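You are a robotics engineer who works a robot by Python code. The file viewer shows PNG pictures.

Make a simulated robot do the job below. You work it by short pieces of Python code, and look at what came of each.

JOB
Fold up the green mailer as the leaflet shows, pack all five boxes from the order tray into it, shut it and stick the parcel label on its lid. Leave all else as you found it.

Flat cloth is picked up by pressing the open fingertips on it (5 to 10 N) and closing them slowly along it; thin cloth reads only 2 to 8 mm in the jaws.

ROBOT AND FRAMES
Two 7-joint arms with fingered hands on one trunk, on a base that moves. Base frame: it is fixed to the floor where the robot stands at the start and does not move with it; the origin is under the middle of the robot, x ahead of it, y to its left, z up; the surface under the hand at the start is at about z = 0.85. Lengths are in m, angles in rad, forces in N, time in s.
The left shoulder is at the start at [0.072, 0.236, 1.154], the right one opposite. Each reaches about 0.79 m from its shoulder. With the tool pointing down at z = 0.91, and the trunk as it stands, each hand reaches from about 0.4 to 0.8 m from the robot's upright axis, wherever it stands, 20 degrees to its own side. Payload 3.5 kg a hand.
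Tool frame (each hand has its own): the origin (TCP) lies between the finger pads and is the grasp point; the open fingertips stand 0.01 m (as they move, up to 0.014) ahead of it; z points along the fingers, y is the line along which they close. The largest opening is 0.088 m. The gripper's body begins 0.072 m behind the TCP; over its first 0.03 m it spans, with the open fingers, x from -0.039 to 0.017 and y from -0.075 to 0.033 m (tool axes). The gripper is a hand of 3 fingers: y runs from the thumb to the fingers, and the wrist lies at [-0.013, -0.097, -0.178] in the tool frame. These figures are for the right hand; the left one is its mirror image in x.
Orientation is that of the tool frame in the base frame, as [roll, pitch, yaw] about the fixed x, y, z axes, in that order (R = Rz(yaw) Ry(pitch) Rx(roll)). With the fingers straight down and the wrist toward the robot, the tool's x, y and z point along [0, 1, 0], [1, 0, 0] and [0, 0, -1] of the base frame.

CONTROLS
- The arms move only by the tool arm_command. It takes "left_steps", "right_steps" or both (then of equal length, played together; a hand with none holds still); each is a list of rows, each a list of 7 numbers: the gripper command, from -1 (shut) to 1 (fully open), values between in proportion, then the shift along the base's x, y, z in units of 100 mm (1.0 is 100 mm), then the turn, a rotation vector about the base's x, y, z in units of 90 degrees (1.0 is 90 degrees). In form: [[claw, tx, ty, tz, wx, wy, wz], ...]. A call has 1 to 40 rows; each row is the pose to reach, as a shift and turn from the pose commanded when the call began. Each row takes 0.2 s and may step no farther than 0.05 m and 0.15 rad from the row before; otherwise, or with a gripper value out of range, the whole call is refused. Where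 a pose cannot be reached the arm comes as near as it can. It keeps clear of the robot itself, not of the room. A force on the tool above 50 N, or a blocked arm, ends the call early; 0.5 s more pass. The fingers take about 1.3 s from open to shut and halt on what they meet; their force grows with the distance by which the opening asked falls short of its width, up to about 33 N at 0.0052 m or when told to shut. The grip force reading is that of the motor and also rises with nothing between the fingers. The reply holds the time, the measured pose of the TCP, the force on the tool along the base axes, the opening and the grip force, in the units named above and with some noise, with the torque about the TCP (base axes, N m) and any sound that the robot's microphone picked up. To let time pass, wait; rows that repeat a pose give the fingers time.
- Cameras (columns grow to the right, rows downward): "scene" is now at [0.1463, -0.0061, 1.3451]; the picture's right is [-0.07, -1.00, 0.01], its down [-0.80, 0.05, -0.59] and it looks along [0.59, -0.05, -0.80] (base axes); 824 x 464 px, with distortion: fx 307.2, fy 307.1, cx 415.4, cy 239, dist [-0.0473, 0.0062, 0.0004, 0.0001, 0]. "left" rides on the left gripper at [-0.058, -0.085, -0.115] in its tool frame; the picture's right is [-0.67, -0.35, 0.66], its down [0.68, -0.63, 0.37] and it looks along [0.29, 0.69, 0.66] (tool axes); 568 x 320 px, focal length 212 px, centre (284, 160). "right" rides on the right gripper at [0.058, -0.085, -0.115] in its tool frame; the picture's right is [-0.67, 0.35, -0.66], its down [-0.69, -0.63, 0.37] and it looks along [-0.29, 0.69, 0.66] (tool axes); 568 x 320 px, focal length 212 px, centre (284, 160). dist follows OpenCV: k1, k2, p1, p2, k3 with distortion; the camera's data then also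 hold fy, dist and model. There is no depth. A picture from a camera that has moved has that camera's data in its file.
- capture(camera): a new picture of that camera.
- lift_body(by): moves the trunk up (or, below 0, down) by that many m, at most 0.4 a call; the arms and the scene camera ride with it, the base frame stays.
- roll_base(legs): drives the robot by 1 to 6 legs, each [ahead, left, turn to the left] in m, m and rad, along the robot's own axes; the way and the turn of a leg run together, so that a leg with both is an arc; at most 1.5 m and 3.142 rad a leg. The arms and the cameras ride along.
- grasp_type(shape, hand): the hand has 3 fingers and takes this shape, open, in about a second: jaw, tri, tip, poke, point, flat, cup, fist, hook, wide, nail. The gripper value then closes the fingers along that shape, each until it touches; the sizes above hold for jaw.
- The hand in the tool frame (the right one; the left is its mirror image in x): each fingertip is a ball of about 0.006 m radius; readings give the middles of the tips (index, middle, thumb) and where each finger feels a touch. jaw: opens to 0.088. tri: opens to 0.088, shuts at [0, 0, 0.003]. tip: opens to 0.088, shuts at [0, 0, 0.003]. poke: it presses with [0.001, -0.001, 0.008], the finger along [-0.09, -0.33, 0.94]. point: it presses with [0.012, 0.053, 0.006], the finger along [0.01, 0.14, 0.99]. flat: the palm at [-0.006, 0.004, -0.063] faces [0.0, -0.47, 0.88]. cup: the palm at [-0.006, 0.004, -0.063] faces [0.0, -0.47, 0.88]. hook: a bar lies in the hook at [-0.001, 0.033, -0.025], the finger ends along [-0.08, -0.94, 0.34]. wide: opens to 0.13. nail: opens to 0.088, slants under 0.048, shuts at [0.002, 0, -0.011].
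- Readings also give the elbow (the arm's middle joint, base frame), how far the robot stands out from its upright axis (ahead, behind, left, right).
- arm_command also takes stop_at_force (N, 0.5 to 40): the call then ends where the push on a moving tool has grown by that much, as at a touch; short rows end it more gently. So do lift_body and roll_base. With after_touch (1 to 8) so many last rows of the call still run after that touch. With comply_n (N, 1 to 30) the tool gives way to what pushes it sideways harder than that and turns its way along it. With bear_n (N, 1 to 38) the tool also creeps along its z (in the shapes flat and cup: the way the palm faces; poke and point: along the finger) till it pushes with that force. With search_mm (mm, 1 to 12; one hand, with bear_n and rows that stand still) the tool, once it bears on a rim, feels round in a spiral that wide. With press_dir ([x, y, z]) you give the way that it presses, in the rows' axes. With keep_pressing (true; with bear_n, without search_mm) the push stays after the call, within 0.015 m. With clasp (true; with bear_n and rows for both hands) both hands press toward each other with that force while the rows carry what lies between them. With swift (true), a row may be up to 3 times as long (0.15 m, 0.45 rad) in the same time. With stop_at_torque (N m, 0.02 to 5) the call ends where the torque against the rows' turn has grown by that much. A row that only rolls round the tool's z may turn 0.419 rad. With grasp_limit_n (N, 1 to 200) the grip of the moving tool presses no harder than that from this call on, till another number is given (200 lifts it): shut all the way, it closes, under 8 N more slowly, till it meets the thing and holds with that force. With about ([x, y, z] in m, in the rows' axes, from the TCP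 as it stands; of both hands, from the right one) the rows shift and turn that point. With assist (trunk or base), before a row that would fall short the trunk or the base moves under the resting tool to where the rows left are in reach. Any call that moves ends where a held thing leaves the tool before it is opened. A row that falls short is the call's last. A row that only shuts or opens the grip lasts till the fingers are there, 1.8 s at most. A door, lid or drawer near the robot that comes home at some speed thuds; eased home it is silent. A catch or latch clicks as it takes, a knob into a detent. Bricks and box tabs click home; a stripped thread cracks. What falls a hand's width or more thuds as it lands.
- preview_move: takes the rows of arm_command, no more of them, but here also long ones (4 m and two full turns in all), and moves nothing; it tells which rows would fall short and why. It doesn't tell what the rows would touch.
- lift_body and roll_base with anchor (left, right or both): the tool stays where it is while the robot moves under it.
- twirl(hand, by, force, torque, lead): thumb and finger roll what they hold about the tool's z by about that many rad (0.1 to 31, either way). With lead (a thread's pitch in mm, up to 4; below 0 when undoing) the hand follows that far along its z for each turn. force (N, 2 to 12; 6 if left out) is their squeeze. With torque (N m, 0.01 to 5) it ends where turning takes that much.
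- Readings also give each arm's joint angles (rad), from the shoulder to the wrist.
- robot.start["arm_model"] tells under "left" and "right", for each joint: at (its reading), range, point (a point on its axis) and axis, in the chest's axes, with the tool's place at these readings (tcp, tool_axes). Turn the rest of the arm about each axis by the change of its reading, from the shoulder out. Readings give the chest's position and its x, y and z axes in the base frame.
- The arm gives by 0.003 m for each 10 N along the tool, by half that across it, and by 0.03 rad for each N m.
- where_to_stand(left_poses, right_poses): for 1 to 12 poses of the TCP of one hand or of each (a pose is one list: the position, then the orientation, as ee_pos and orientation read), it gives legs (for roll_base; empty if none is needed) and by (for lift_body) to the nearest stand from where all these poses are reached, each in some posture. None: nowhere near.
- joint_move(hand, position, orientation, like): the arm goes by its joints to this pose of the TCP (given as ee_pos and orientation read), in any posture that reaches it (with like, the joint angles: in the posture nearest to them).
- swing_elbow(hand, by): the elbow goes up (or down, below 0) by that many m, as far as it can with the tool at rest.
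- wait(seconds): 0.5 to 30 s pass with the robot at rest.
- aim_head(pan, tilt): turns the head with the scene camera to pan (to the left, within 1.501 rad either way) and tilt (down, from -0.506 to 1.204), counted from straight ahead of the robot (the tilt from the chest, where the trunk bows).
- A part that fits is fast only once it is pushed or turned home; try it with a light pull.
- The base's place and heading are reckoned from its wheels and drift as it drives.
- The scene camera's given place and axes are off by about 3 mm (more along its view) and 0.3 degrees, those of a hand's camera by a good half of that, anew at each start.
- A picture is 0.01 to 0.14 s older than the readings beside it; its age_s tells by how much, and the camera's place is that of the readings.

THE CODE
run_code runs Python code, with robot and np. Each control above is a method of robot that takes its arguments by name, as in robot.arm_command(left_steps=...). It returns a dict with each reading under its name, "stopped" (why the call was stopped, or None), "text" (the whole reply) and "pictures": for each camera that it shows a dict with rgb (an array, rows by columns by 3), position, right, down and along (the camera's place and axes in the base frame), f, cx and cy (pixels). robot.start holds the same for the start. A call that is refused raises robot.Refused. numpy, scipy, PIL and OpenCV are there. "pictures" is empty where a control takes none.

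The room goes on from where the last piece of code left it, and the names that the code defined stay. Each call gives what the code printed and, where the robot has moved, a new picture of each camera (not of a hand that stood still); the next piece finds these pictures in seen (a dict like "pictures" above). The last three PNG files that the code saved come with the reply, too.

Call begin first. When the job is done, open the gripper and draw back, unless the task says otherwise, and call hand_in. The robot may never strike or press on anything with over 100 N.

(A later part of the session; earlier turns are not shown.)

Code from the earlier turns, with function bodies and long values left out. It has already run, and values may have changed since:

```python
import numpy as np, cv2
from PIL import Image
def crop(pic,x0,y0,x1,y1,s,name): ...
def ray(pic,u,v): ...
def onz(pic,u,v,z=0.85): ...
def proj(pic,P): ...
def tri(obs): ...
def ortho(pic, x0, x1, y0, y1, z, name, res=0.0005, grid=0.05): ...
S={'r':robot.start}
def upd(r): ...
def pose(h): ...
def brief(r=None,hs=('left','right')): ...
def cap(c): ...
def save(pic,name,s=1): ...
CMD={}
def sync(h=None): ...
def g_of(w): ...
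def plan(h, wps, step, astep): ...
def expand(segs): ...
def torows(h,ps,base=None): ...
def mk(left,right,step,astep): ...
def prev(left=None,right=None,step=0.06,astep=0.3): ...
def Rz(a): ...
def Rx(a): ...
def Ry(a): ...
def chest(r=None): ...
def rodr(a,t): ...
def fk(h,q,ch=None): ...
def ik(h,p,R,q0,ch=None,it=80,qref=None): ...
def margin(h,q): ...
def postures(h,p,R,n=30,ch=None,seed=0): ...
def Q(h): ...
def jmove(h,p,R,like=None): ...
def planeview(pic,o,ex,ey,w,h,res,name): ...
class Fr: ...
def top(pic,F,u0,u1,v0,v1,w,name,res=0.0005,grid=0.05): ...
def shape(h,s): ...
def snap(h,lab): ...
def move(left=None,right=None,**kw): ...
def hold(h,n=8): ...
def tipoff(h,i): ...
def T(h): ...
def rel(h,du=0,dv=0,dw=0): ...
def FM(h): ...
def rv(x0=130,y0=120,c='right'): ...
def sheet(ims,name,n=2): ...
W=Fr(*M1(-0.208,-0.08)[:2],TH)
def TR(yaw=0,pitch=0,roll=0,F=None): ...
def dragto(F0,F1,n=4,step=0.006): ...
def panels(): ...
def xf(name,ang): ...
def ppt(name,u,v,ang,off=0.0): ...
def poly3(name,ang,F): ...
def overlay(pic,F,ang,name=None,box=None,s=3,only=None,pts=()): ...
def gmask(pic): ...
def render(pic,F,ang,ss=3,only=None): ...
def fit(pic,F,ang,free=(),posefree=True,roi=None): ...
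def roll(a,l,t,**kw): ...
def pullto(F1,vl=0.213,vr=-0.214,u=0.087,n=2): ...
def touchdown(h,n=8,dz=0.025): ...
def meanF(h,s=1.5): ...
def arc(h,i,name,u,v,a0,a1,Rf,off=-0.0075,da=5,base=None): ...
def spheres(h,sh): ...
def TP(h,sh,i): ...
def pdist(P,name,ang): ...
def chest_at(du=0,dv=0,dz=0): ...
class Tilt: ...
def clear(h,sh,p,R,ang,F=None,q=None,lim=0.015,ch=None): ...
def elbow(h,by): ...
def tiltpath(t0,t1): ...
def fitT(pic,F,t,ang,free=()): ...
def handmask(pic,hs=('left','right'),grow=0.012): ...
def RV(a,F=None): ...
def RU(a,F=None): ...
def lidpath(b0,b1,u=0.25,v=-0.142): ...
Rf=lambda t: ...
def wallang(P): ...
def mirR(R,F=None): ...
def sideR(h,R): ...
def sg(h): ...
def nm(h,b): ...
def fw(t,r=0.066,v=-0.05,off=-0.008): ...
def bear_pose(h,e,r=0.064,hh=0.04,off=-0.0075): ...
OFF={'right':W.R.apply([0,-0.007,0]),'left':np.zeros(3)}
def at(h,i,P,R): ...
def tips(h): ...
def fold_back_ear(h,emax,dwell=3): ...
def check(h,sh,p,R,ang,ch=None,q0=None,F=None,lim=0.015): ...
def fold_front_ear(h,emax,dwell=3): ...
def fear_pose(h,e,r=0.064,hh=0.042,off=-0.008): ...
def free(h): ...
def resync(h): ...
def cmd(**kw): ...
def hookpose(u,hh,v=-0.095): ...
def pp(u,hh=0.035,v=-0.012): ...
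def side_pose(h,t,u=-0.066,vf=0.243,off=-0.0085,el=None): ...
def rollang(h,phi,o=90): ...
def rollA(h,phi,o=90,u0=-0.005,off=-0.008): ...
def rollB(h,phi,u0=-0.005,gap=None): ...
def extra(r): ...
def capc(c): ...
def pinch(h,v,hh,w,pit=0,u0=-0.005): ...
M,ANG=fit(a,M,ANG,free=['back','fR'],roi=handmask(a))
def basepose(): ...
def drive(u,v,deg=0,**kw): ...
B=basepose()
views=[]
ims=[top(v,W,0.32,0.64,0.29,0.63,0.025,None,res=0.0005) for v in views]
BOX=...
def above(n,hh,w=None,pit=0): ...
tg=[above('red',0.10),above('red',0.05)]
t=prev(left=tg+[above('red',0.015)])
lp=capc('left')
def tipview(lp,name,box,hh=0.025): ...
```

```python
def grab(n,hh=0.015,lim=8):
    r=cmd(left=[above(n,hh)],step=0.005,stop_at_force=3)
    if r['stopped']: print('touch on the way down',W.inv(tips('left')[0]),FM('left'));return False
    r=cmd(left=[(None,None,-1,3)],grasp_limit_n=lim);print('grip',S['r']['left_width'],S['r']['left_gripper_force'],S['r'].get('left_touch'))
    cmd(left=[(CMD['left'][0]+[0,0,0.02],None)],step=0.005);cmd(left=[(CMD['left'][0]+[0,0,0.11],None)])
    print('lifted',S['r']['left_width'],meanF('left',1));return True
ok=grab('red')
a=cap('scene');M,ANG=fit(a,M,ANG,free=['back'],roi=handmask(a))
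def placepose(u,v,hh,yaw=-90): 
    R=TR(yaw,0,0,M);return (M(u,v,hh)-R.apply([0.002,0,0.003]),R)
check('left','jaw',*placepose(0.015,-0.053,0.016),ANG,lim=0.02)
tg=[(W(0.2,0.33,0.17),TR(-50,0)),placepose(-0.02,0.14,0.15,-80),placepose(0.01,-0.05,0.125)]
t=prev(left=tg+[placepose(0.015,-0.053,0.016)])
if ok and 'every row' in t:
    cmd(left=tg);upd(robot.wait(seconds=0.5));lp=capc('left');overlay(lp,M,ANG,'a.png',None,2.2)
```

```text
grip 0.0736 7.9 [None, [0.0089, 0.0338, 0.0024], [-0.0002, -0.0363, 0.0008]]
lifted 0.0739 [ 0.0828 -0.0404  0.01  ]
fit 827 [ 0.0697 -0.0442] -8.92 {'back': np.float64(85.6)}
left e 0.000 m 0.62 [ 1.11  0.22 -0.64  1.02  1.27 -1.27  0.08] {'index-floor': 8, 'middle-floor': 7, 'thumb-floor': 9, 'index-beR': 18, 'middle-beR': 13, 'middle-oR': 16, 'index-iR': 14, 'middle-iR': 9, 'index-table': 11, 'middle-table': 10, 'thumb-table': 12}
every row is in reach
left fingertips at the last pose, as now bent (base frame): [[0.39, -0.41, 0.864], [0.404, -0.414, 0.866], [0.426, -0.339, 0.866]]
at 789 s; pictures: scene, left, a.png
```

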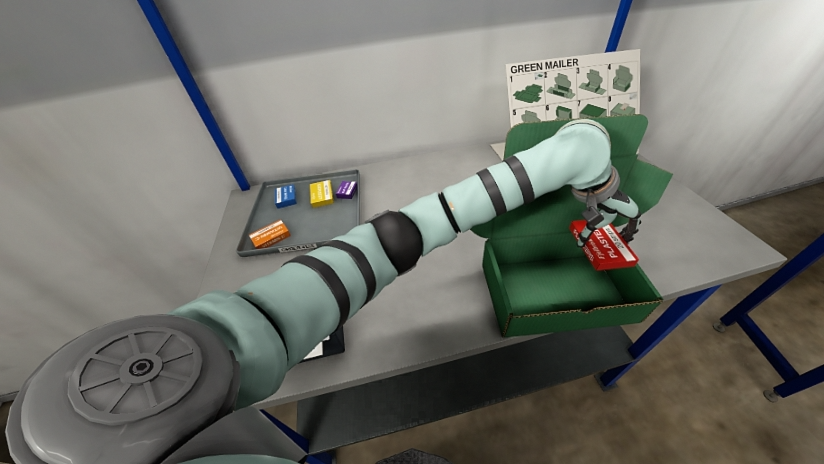

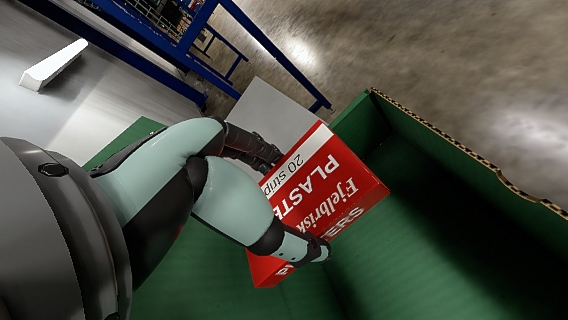

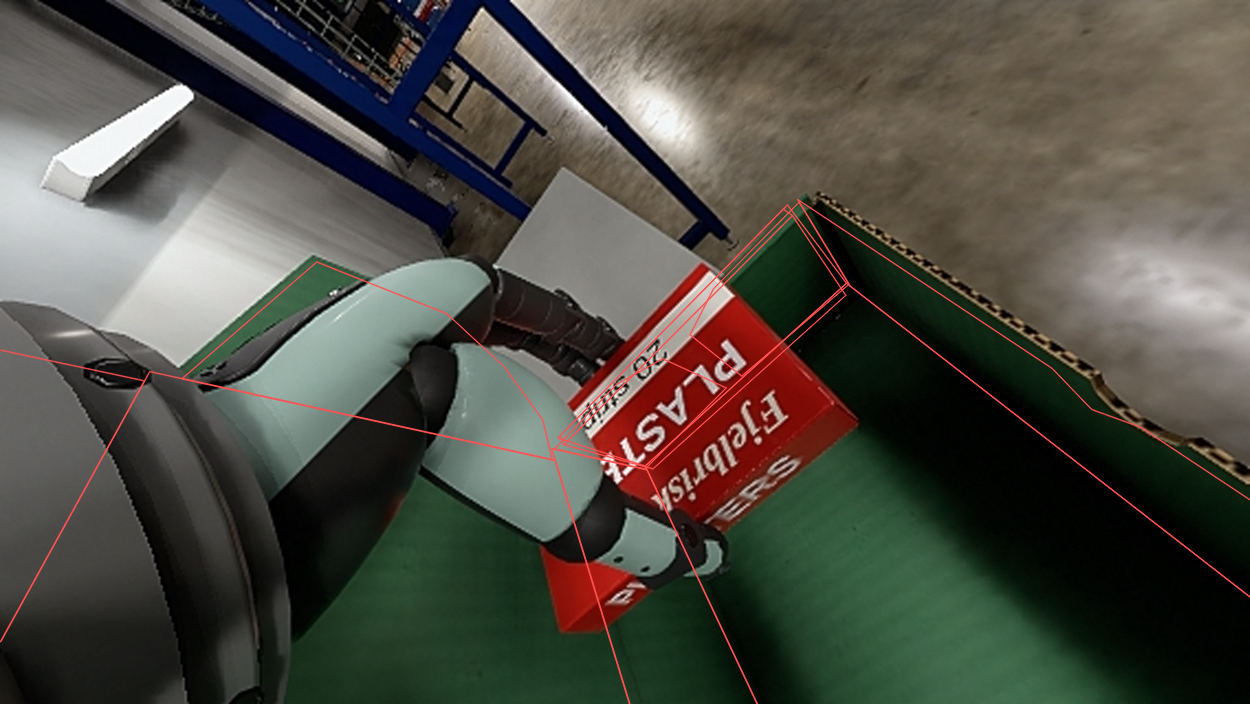

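```python
MC=Fr(*M(-0.006,0.004)[:2],M.th)
def placepose(u,v,hh,yaw=-90):
    R=TR(yaw,0,0,MC);return (MC(u,v,hh)-R.apply([0.002,0,0.003]),R)
def setdown(u,v,hh,wd,yaw=-90,opn=0.012):
    cmd(left=[placepose(u,v,0.12,yaw),placepose(u,v,hh+0.014,yaw)],step=0.02)
    r=cmd(left=[placepose(u,v,hh-0.008,yaw)],step=0.002,stop_at_force=2.0);print('down',MC.inv(tips('left')[2]),bool(r['stopped']),FM('left'))
    w=S['r']['left_width']
    g=g_of(wd+opn) if S['r']['left_shape']=='jaw' else float(np.clip((wd+opn)/0.13*2-1,-1,1))
    cmd(left=[(None,None,g,4)]);print('open',w,'->',S['r']['left_width'],S['r'].get('left_touch'))
    cmd(left=[(CMD['left'][0]+[0,0,0.03],None)],step=0.008);cmd(left=[placepose(u-0.01,v,0.125,yaw)])
setdown(0.016,-0.053,0.015,0.068)
upd(robot.wait(seconds=0.5));lp=capc('left');top(lp,MC,-0.12,0.12,-0.15,0.15,0.025,'a.png',res=0.0003,grid=0.02);
```

```text
down [ 0.0162 -0.0138  0.0147] True [ 0.013  -0.5384  0.4   ]
open 0.0685 -> 0.0789 None
at 797 s; pictures: scene, left, a.png
```

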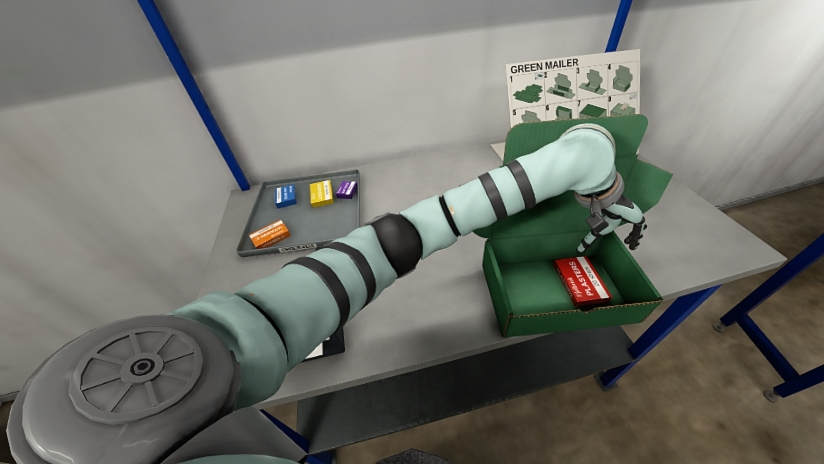

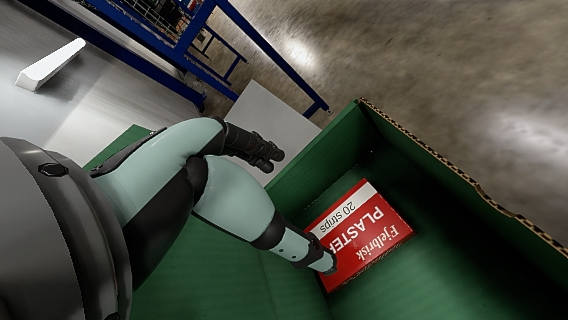

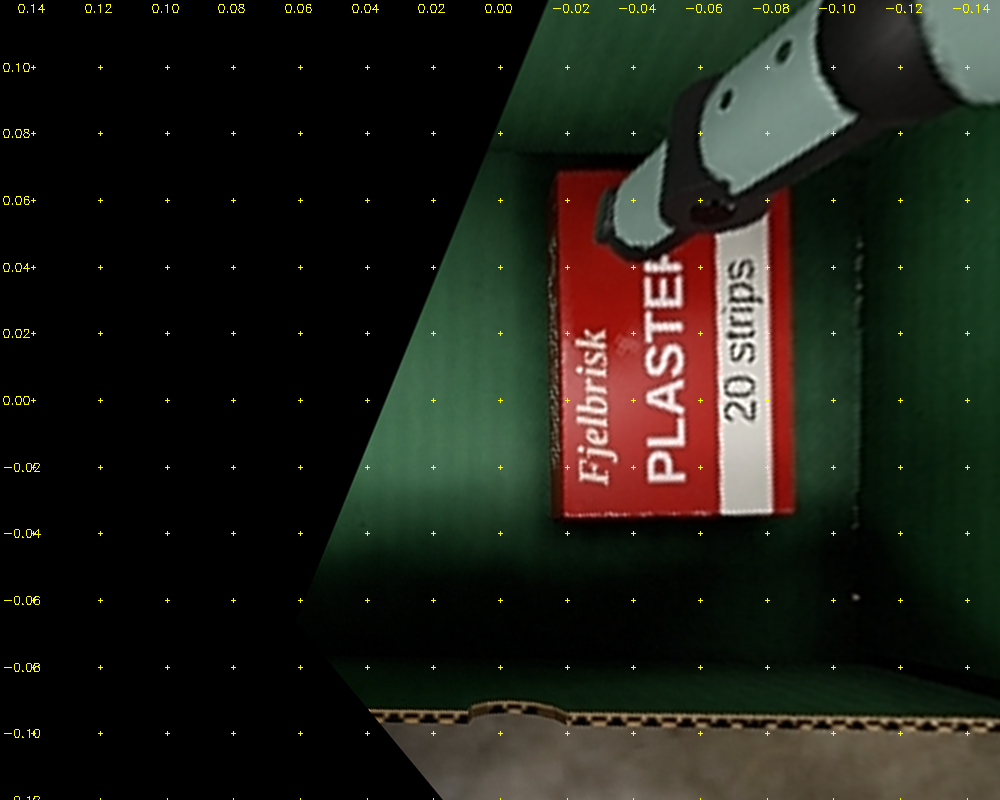

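```python
BACK=[placepose(-0.02,0.14,0.15,-80),(W(0.2,0.33,0.17),TR(-50,0))]
cmd(left=BACK)
shape('left','wide');print(S['r']['left_fingertips'],S['r']['left_width'])
for g in(0.72,0.45):
    cmd(left=[(None,None,g,4)]);print(g,S['r']['left_fingertips'],S['r']['left_width'])
cmd(left=[(None,None,0.75,4)]);print(S['r']['left_fingertips'],S['r']['left_width'])
tg=[above('yellow',0.10,0.75),above('yellow',0.05,0.75)]
t=prev(left=tg+[above('yellow',0.008)])
if 'every row' in t:
    cmd(left=tg);upd(robot.wait(seconds=0.5));lp=capc('left');tipview(lp,'a.png',BOX['yellow']);print(Q('left'),[W.inv(x) for x in tips('left')])
```

```text
[[-0.0049, 0.0694, -0.009], [0.0096, 0.0696, -0.0109], [0.0, -0.0701, -0.0125]] 0.1194
0.72 [[-0.0047, 0.0618, -0.0052], [0.0091, 0.0607, -0.0037], [0.001, -0.0617, -0.006]] 0.1106
0.45 [[-0.0045, 0.0531, 0.0008], [0.0089, 0.0522, 0.0018], [0.0003, -0.0525, -0.0007]] 0.0946
[[-0.005, 0.0616, -0.0049], [0.0088, 0.063, -0.0061], [0.0009, -0.0629, -0.006]] 0.1129
every row is in reach
left fingertips at the last pose, as now bent (base frame): [[1.055, -0.014, 0.866], [1.059, -0.001, 0.866], [0.934, 0.019, 0.867]]
[ 0.962  0.998 -0.173  0.466  0.946 -1.121  0.637] [array([0.611 , 0.4125, 0.0601]), array([0.6121, 0.4263, 0.0613]), array([0.4864, 0.4155, 0.0616])]
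at 813 s; pictures: scene, left, a.png
```

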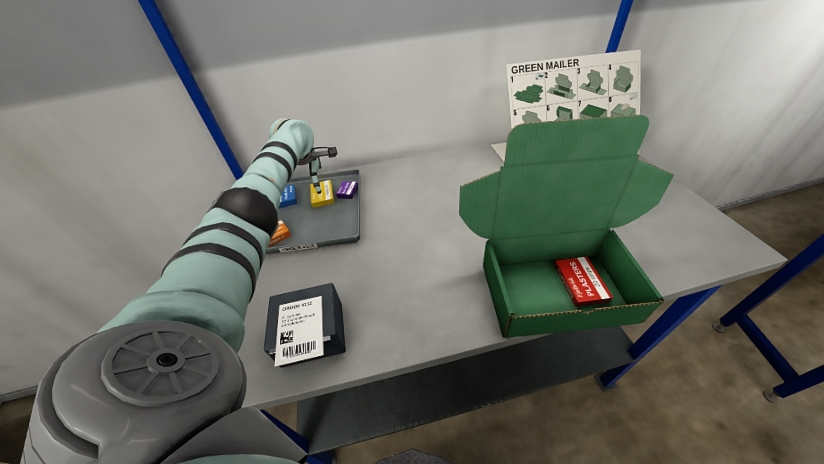

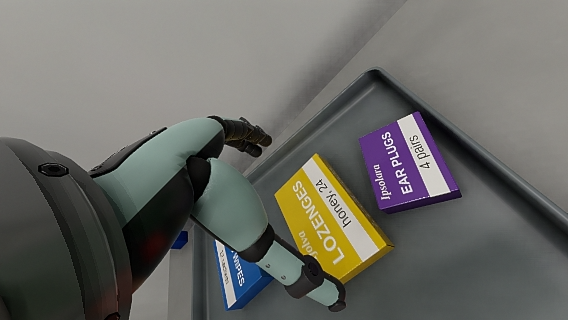

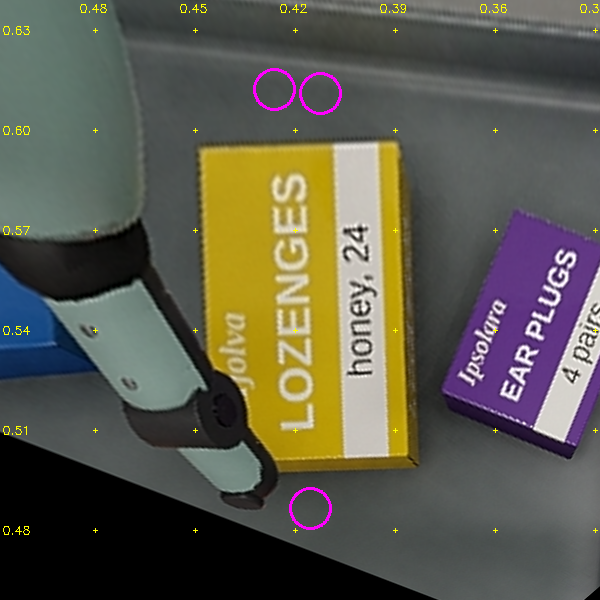

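```python
def grab(n,hh=0.015,lim=8,g=None):
    r=cmd(left=[above(n,hh,g)],step=0.005,stop_at_force=3)
    if r['stopped']: print('touch on the way down',W.inv(tips('left')[0]),FM('left'));return False
    r=cmd(left=[(None,None,-1,3)],grasp_limit_n=lim);print('grip',S['r']['left_width'],S['r']['left_gripper_force'],S['r'].get('left_touch'))
    cmd(left=[(CMD['left'][0]+[0,0,0.02],None)],step=0.005);cmd(left=[(CMD['left'][0]+W.R.apply([-0.04,0,0.11]),None)])
    print('lifted',S['r']['left_width'],S['r'].get('left_touch'));return 'left_touch' in S['r']
FWD=[(W(0.2,0.33,0.17),TR(-50,0)),placepose(-0.02,0.14,0.15,-80)]
if grab('yellow',0.013,8,0.75):
    cmd(left=FWD+[placepose(0.02,0.05,0.12)]);print(S['r']['left_width'],S['r'].get('left_touch'))
    save(cap('left'),'b.png',1.5)
    if 'left_touch' in S['r']:
        setdown(0.028,0.051,0.013,0.095,opn=0.010)
        upd(robot.wait(seconds=0.5));lp=capc('left');top(lp,MC,-0.12,0.12,-0.15,0.15,0.025,'a.png',res=0.0003,grid=0.02);
```

```text
grip 0.0943 8.2 [[-0.0066, 0.0468, -0.0046], [0.0091, 0.0469, 0.0029], [-0.0008, -0.0477, -0.0032]]
lifted 0.0904 [[-0.005, 0.0459, -0.0033], [0.0103, 0.0452, 0.0032], [0.0002, -0.0488, -0.0025]]
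0.0904 [[-0.0057, 0.0455, -0.0029], [0.0092, 0.0447, 0.0036], [0.0004, -0.0506, -0.0023]]
down [0.0268 0.1048 0.0183] True [1.5363 0.223  0.2   ]
open 0.0905 -> 0.1053 None
at 833 s; pictures: scene, left, b.png, a.png
```

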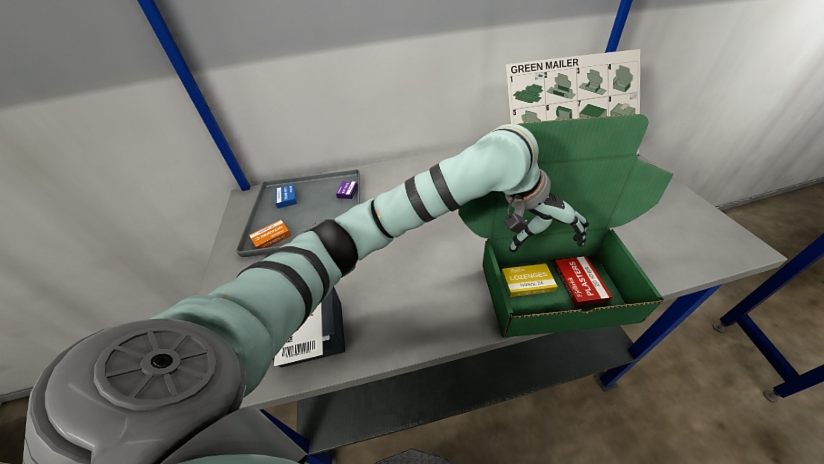

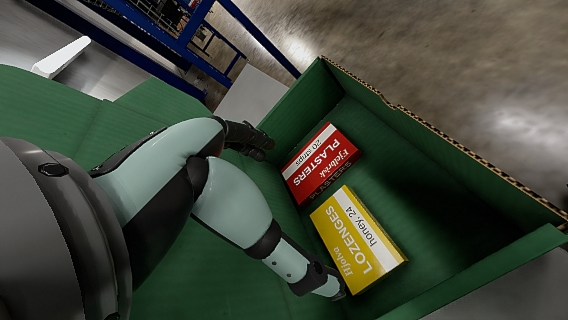

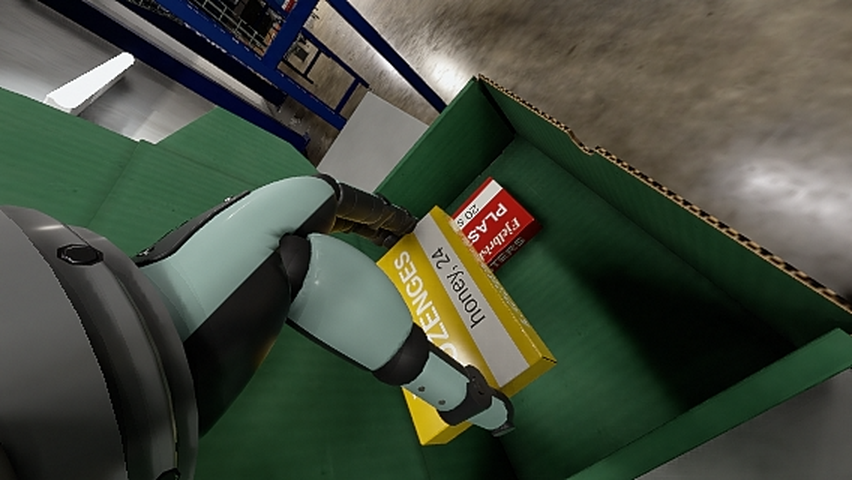

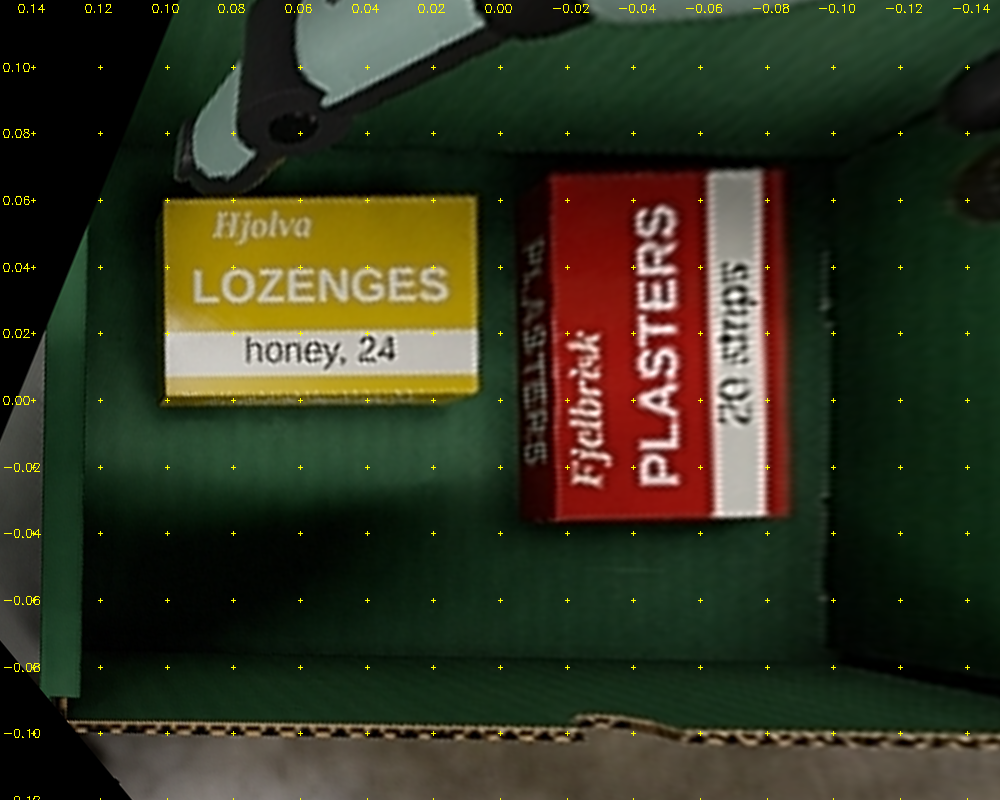

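```python
import inspect
cmd(left=BACK)
shape('left','jaw')
for n in ['purple','orange','blue']:
    print(n, prev(left=[above(n,0.10),above(n,0.015)])[:300])
r=cmd(left=[above('purple',0.10),above('purple',0.05)])
print(Q('left'))
```

```text
left hand would fall short: row 8 (row 8: the arm is stretched; short by 0.02 m and 0.0 rad; the last pose is in reach with the trunk moved by -0.15 m; with assist the robot looks for a place from which the rows are in reach)
left fingertips at the last pose, as now bent (base frame): [[1.007, -0.096, 0.868], [1.016, -0.085, 0.867], [0.927, -0.035, 0.869]]
purple left hand would fall short: row 8 (row 8: the arm is stretched; short by 0.02 m and 0.0 rad; the last pose is in reach with the trunk moved by -0.15 m; with assist the robot looks for a place from which the rows are in reach)
left fingertips at the last pose, as now bent (base frame): [[1.007, -0.09
every row is in reach
left fingertips at the last pose, as now bent (base frame): [[0.945, 0.172, 0.868], [0.944, 0.186, 0.867], [0.846, 0.161, 0.869]]
orange every row is in reach
left fingertips at the last pose, as now bent (base frame): [[0.945, 0.172, 0.868], [0.944, 0.186, 0.867], [0.846, 0.161, 0.869]]
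left hand would fall short: row 8, 9, 10 (row 8: the arm is stretched; short by 0.009 m and 0.017 rad; the last pose is in reach with the trunk moved by -0.05 m; with assist the robot looks for a place from which the rows are in reach)
left fingertips at the last pose, as now bent (base frame): [[1.089, 0.087, 0.868], [1.093, 0.1, 0.867], [0.992, 0.11, 0.869]]
blue left hand would fall short: row 8, 9, 10 (row 8: the arm is stretched; short by 0.009 m and 0.017 rad; the last pose is in reach with the trunk moved by -0.05 m; with assist the robot looks for a place from which the rows are in reach)
left fingertips at the last pose, as now bent (base frame): [[1.
[ 1.122  0.916 -0.204  0.269  1.131 -1.019  0.11 ]
at 841 s; pictures: scene, left
```

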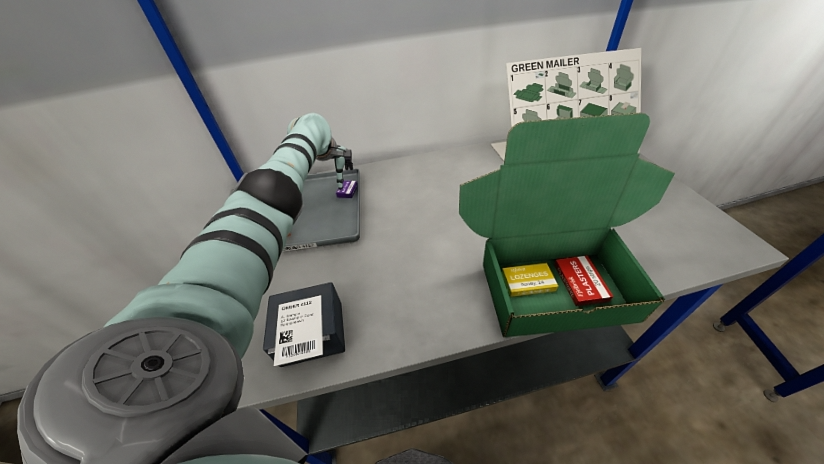

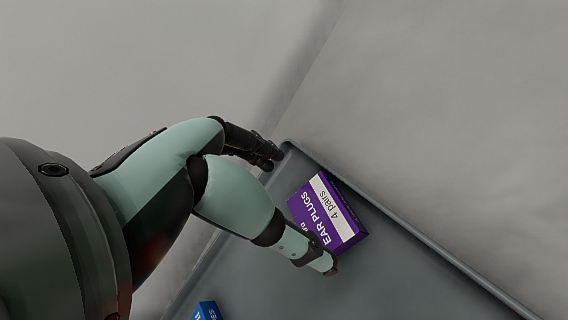

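```python
print(S['r']['text'][:1500])
cmd(left=[above('purple',0.10)])
r=upd(robot.lift_body(by=-0.12,anchor='left'));sync();print(r['stopped'],extra(r))
for n in ['purple','orange','blue']:
    print(n, prev(left=[above(n,0.10),above(n,0.015)])[:200])
print(W.inv(pose('left')[0]),W.inv(pose('right')[0]))
```

```text
time_s: 841.4
left_ee_pos: [0.9701, -0.0652, 0.9043]
left_orientation: [-3.14, -0.001, 0.969]
left_wrist_force: [0.6, 0.2, -0.1]
left_moment: [-0.01, -0.01, 0.03]
left_width: 0.0798
left_gripper_force: 0.0
left_shape: jaw
left_fingertips: [[-0.005, 0.0452, 0.0025], [0.0097, 0.0459, 0.0032], [-0.0007, -0.0469, 0.002]]
left_joint angles: [1.122, 0.916, -0.204, 0.269, 1.131, -1.019, 0.11]
left_elbow: [0.6337, 0.1176, 1.1246]
right_ee_pos: [0.0261, -0.3701, 1.0117]
right_orientation: [3.051, -0.002, 0.714]
right_wrist_force: [-0.2, 0.3, 0.5]
right_moment: [0.01, 0.02, 0.02]
right_width: 0.0
right_gripper_force: 0.0
right_shape: poke
right_fingertips: [[0.0028, 0.0, 0.0031], [-0.0077, -0.0028, -0.0394], [0.0056, -0.0017, -0.034]]
right_joint angles: [0.222, 2.215, -0.415, 2.361, 1.154, -0.417, 1.225]
right_elbow: [-0.2559, -0.1612, 1.3416]
left joints allow a turn about the tool's z of: [0.0, -0.524]
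trunk travel left (down, up): [-0.249, 0.206]
robot x, y, heading: [0.1216, 0.1536, -1.031]
stands out: [0.679, 0.259, 0.66, 0.564]
chest position: [0.1249, 0.1436, 1.1725]
chest axes: [[0.5096, -0.8526, -0.1157], [0.8583, 0.5131, -0.0003], [0.0596, -0.0992, 0.9933]]
head pan, tilt: [0.55, 0.698]
None []
every row is in reach
left fingertips at the last pose, as now bent (base frame): [[1.004, -0.095, 0.865], [1.012, -0.083, 0.865], [0.93, -0.038, 0.866]]
purple every row is in reach
left fingertips at the last pose, as now bent (base frame): [[1.004, -0.095, 0.865], [1.012, -0.083, 0.865], [0.93, -0.038, 0.866]]
every row is in reach
left fingertips at the last pose, as now bent (base frame): [[0.942, 0.171, 0.865], [0.94, 0.185, 0.865], [0.849, 0.161, 0.866]]
orange every row is in reach
left fingertips at the last pose, as now bent (base frame): [[0.942, 0.171, 0.865], [0.94, 0.185, 0.865], [0.849, 0.161, 0.866]]
every row is in reach
left fingertips at the last pose, as now bent (base frame): [[1.086, 0.087, 0.865], [1.088, 0.1, 0.865], [0.995, 0.108, 0.866]]
blue every row is in reach
left fingertips at the last pose, as now bent (base frame): [[1.086, 0.087, 0.865], [1.088, 0.1, 0.865], [0.995, 0.108, 0.866]]
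[0.5418 0.343  0.1066] [-0.2958 -0.186   0.0339]
at 845 s; pictures: scene, right, left
```

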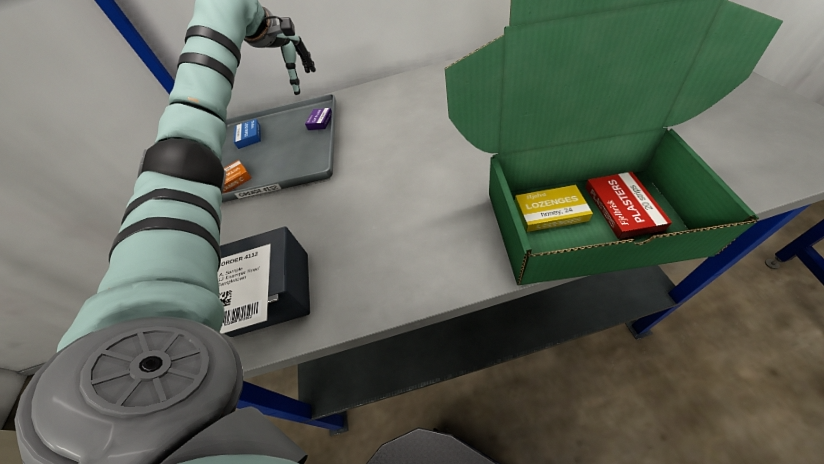

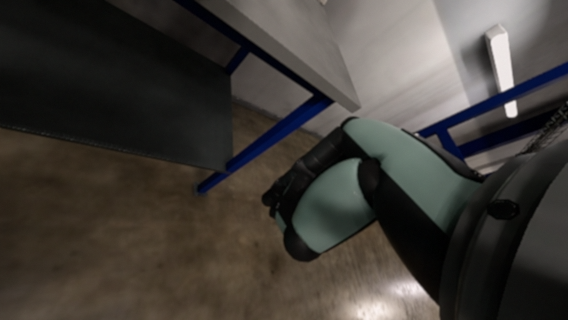

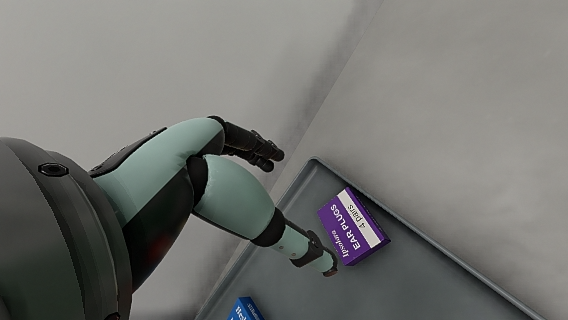

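```python
lp=cap('left')
a=top(lp,W,0.47,0.62,0.27,0.42,0.022,None,res=0.0003,grid=0.02)
sp=cap('scene')
b=top(sp,W,0.47,0.62,0.27,0.42,0.022,None,res=0.0003,grid=0.02)
Image.fromarray(np.hstack([a,b])).save('a.png')
```

```text
at 845 s; pictures: a.png
```

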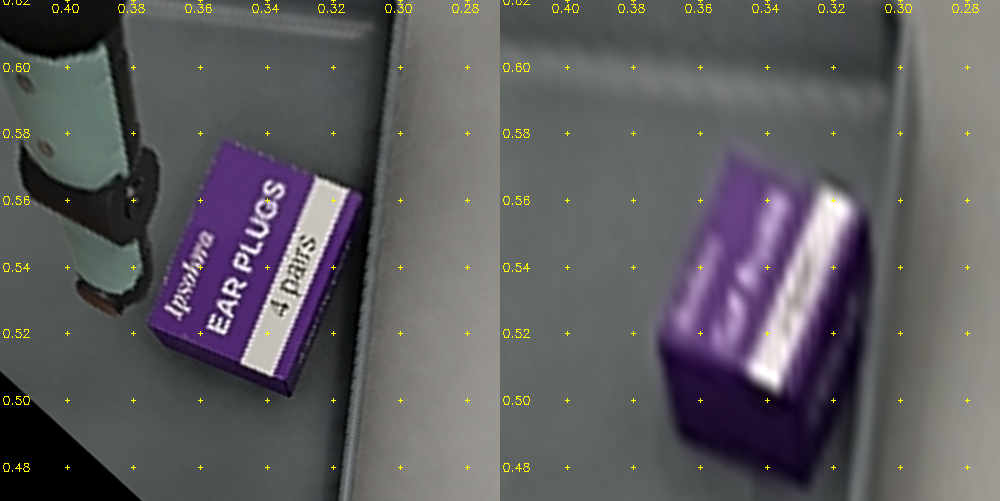

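```python
BOX['purple']=(0.542,0.344,-20.5,0.062)
cmd(left=[above('purple',0.05)])
ok=grab('purple',hh=0.014)
print(ok,Q('left'))
```

```text
touch on the way down [0.5839 0.3196 0.0196] [-0.2233 -0.7484  0.9   ]
False [ 0.929  1.199 -0.024  0.997  1.325 -1.487  0.583]
at 848 s; hardest press of base, trunk or arm so far: 35 N; pictures: scene, left
```

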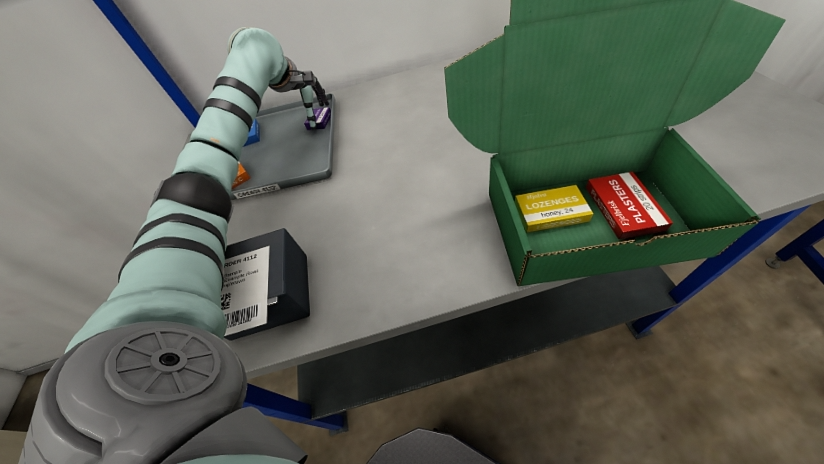

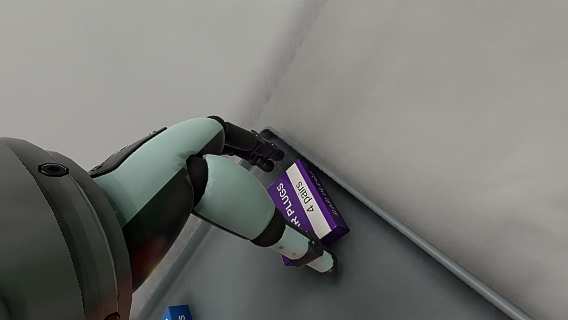

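```python
print(S['r']['text'])
print('elbow',W.inv(S['r']['left_elbow']),W.inv(S['r']['right_elbow']),'chest',W.inv(S['r']['chest position']))
print([W.inv(t) for t in tips('left')])
print(W.inv(pose('right')[0]))
```

```text
time_s: 848.3
left_ee_pos: [0.9713, -0.0672, 0.8719]
left_orientation: [3.136, -0.004, 0.969]
left_wrist_force: [-0.5, -0.6, 0.9]
left_moment: [-0.01, -0.05, -0.01]
left_width: 0.0798
left_gripper_force: 0.1
left_shape: jaw
left_fingertips: [[-0.005, 0.0452, 0.0025], [0.0097, 0.0459, 0.0032], [-0.0007, -0.0469, 0.002]]
left_joint angles: [0.929, 1.199, -0.024, 0.997, 1.325, -1.487, 0.583]
left_elbow: [0.6765, 0.1748, 0.9783]
right_ee_pos: [0.0295, -0.372, 0.8834]
right_orientation: [3.072, -0.003, 0.714]
right_wrist_force: [-0.3, 0.4, 0.5]
right_moment: [0.03, 0.0, 0.03]
right_width: 0.0
right_gripper_force: 0.0
right_shape: poke
right_fingertips: [[0.0028, 0.0, 0.0031], [-0.0077, -0.0028, -0.0394], [0.0056, -0.0017, -0.034]]
right_joint angles: [0.639, 2.44, -0.775, 2.517, 0.915, -0.257, 1.396]
right_elbow: [-0.2209, -0.1591, 1.2483]
left joints allow a turn about the tool's z of: [0.524, -1.222]
the left forearm leant on something, up to 44 N
trunk travel left (down, up): [-0.131, 0.324]
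robot x, y, heading: [0.1216, 0.1535, -1.031]
stands out: [0.68, 0.259, 0.66, 0.527]
chest position: [0.1512, 0.1019, 1.0438]
chest axes: [[0.4924, -0.8249, -0.2778], [0.8584, 0.5129, -0.0014], [0.1437, -0.2378, 0.9606]]
head pan, tilt: [0.55, 0.698]
hardest press of base, trunk or arm so far: 35 N
stops so far: 1
stopped in row 8 (left hand): the arm was blocked (forearm on something outside); the commanded pose is now the measured one
elbow [0.1979 0.5018 0.1283] [-0.5895 -0.043   0.3983] chest [-0.2932  0.3017  0.1938]
[array([0.5839, 0.3196, 0.0196]), array([0.5897, 0.3332, 0.019 ]), array([0.499 , 0.3555, 0.0196])]
[-0.2944 -0.1876  0.0334]
at 848 s; hardest press of base, trunk or arm so far: 35 N; pictures: none, as the robot has not moved
```

```python
before=sp
r=upd(robot.lift_body(by=0.09));sync();print(r['stopped'],extra(r))
print('elbow',W.inv(S['r']['left_elbow']),W.inv(pose('left')[0]),Q('left'))
sp2=cap('scene')
a=top(before,W,0.0,0.25,0.33,0.56,0.075,None,res=0.0005,grid=0.05)
b=top(sp2,W,0.0,0.25,0.33,0.56,0.075,None,res=0.0005,grid=0.05)
Image.fromarray(np.hstack([a,b])).save('a.png')
```

```text
None ['the left forearm leant on something, up to 14 N', 'hardest press of base, trunk or arm so far: 35 N', 'stops so far: 1']
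elbow [0.18   0.4619 0.2408] [0.5428 0.3393 0.1114] [ 1.059  1.011 -0.023  0.661  1.096 -1.388  0.38 ]
at 850 s; hardest press of base, trunk or arm so far: 35 N; pictures: scene, right, left, a.png
```

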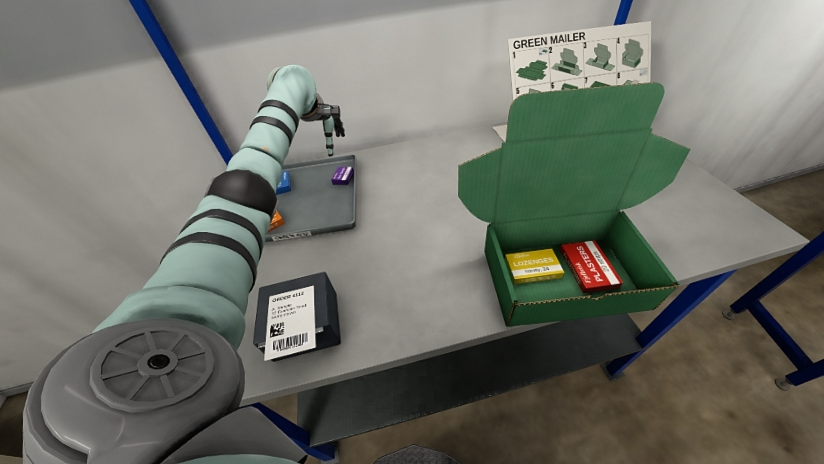

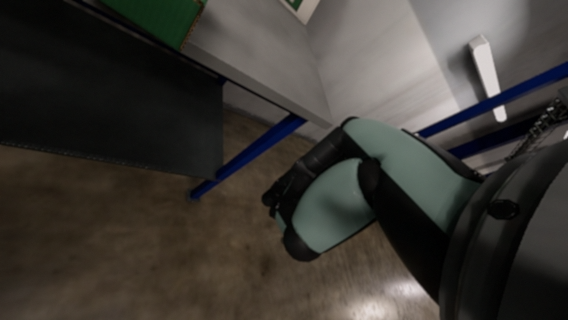

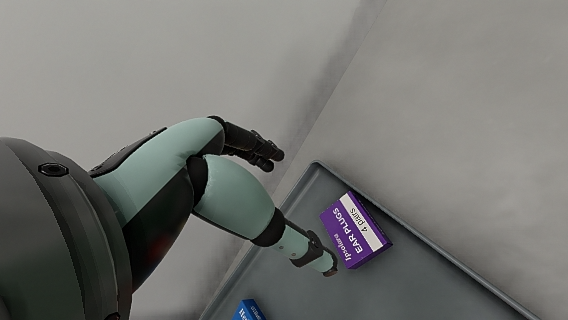

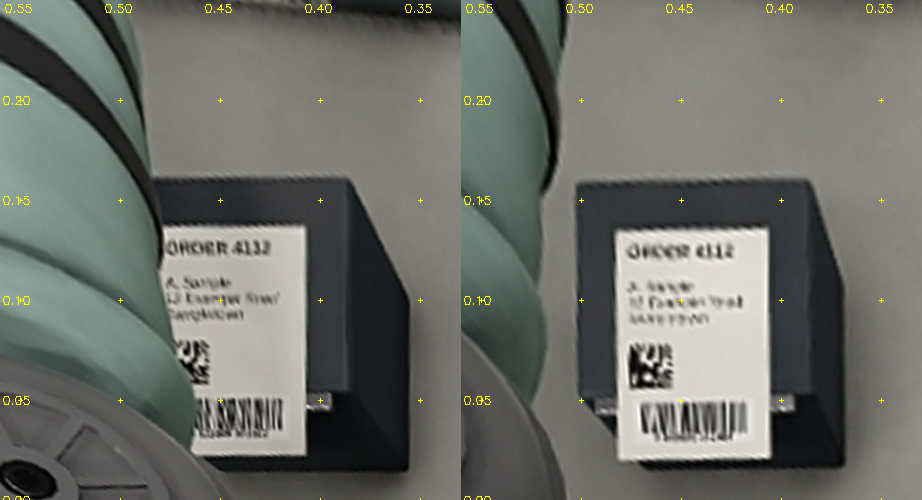

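```python
def EL(h='left'): return np.round(W.inv(S['r'][h+'_elbow']),3)
r=elbow('left',0.08);print(EL(),Q('left'),S['r']['trunk travel left (down, up)'])
for n in ['purple','orange','blue']:
    print(n, prev(left=[above(n,0.10),above(n,0.015)])[:220])
```

```text
left elbow [0.1844 0.4878 0.3139] [ 1.4    1.307 -1.408  0.7    1.984 -0.953  0.407] None
[0.184 0.488 0.314] [ 1.4    1.307 -1.408  0.7    1.984 -0.953  0.407] [-0.221, 0.234]
every row is in reach
left fingertips at the last pose, as now bent (base frame): [[1.005, -0.093, 0.868], [1.013, -0.082, 0.868], [0.931, -0.036, 0.868]]
purple every row is in reach
left fingertips at the last pose, as now bent (base frame): [[1.005, -0.093, 0.868], [1.013, -0.082, 0.868], [0.931, -0.036, 0.868]]
every row is in reach
left fingertips at the last pose, as now bent (base frame): [[0.943, 0.174, 0.868], [0.941, 0.188, 0.868], [0.85, 0.164, 0.868]]
orange every row is in reach
left fingertips at the last pose, as now bent (base frame): [[0.943, 0.174, 0.868], [0.941, 0.188, 0.868], [0.85, 0.164, 0.868]]
left hand would fall short: row 5, 6 (row 5: the arm is stretched; short by 0.043 m and 0.0 rad; the last pose is in reach with the trunk moved by -0.05 m; with assist the robot looks for a place from which the rows are in reach)
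left fingertips at the last pose, as now bent (base frame): [[1.087, 0.09, 0.868], [1.09, 0.103, 0.868], [0.996, 0.111, 0.868]]
blue left hand would fall short: row 5, 6 (row 5: the arm is stretched; short by 0.043 m and 0.0 rad; the last pose is in reach with the trunk moved by -0.05 m; with assist the robot looks for a place from which the rows are 
at 852 s; hardest press of base, trunk or arm so far: 35 N; pictures: scene
```

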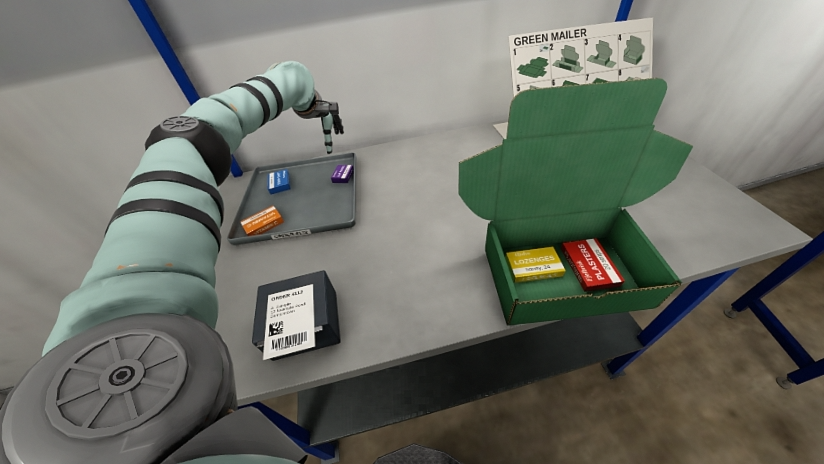

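```python
cmd(left=[above('purple',0.05)],step=0.015);print(EL())
assert EL()[2]>0.2
ok=grab('purple',hh=0.014)
print(ok,Q('left'),EL(),extra(S['r']))
```

```text
[0.188 0.493 0.287]
grip 0.0558 7.9 [[-0.0052, 0.0279, 0.0024], [0.0092, 0.0277, 0.0036], [0.0004, -0.0322, 0.0032]]
lifted 0.0554 [[-0.0046, 0.0282, 0.0027], [0.0093, 0.0283, 0.0029], [0.0002, -0.0314, 0.0029]]
True [ 1.435  1.522 -1.412  1.105  1.847 -0.995  0.688] [0.167 0.545 0.352] ['left_touch: [[-0.0046, 0.0282, 0.0027], [0.0093, 0.0283, 0.0029], [0.0002, -0.0314, 0.0029]]', 'hardest press of base, trunk or arm so far: 35 N', 'stops so far: 1']
at 861 s; hardest press of base, trunk or arm so far: 35 N; pictures: scene, left
```

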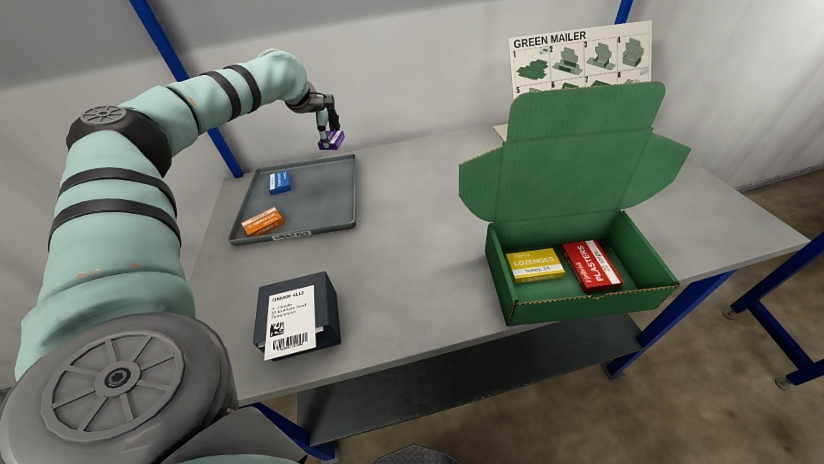

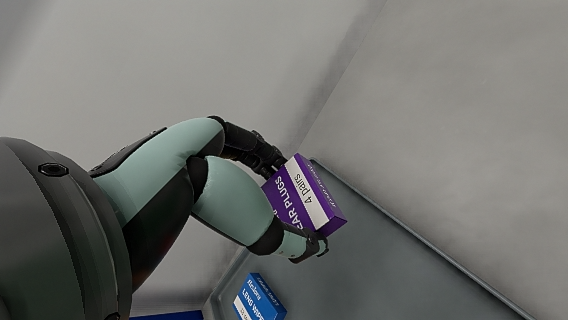

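```python
r=upd(robot.lift_body(by=0.03));sync()
print(prev(left=FWD+[placepose(-0.028,0.05,0.125),placepose(-0.028,0.05,0.02)])[:200])
cmd(left=FWD[:1]);print(EL())
cmd(left=FWD[1:]+[placepose(-0.028,0.05,0.125)]);print(EL(),Q('left'),S['r'].get('left_touch'))
lp=cap('left')
a=top(lp,MC,-0.12,0.12,-0.16,0.16,0.025,'a.png',res=0.0004,grid=0.02)
```

```text
every row is in reach
left fingertips at the last pose, as now bent (base frame): [[0.389, -0.285, 0.869], [0.401, -0.29, 0.87], [0.42, -0.224, 0.87]]
every row is in reach
left fingertips at the last pose, as now bent (base frame): [[0.389, -0.285, 0.869], [0.401, -0.29, 0.87], [0.42, -0.224, 0.87]]
[0.058 0.665 0.465]
[0.158 0.385 0.262] [ 1.211  0.794 -0.958  1.831  1.555 -1.316  0.653] [[-0.0041, 0.0265, 0.0028], [0.0084, 0.0289, 0.0031], [-0.0011, -0.0318, 0.0022]]
at 869 s; hardest press of base, trunk or arm so far: 35 N; pictures: scene, right, left, a.png
```

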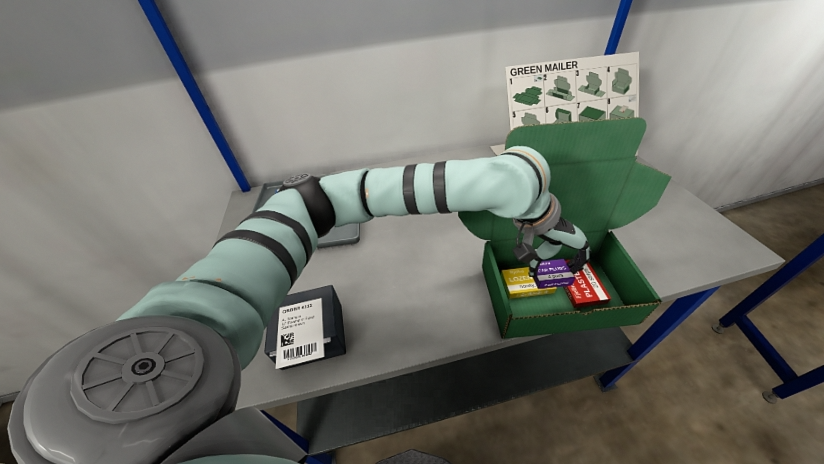

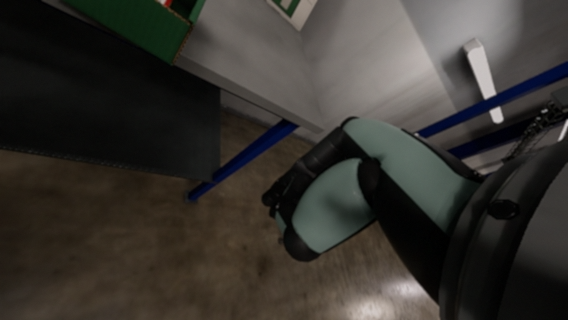

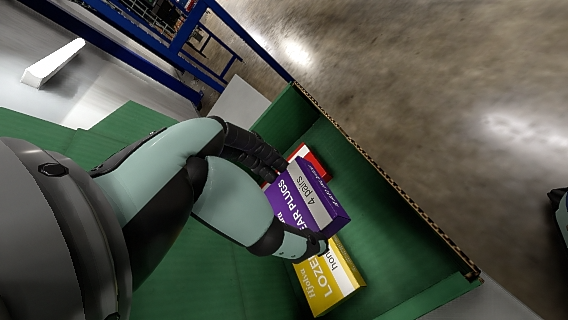

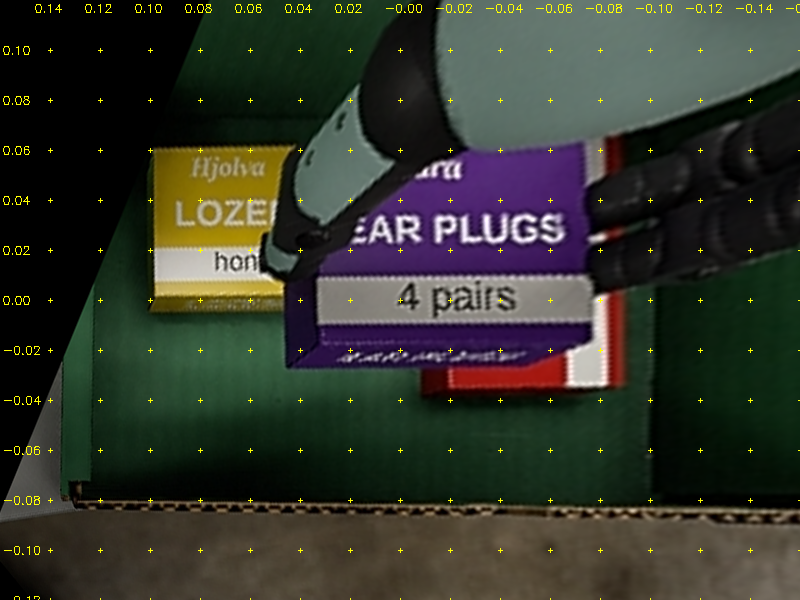

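```python
elbow('left',0.08)
setdown(-0.028,0.05,0.015,0.06)
print(EL(),extra(S['r']))
lp=cap('left')
a=top(lp,MC,-0.12,0.12,-0.16,0.16,0.022,'a.png',res=0.0004,grid=0.02)
```

```text
left elbow [0.168  0.3829 0.3423] [ 1.503  0.916 -1.349  1.845  1.574 -0.969  0.658] None
down [-0.0328  0.087   0.0207] True [-0.5646  0.3021  0.1   ]
open 0.0549 -> 0.0717 None
[0.166 0.379 0.343] ['hardest press of base, trunk or arm so far: 35 N', 'stops so far: 1']
at 877 s; hardest press of base, trunk or arm so far: 35 N; pictures: scene, left, a.png
```

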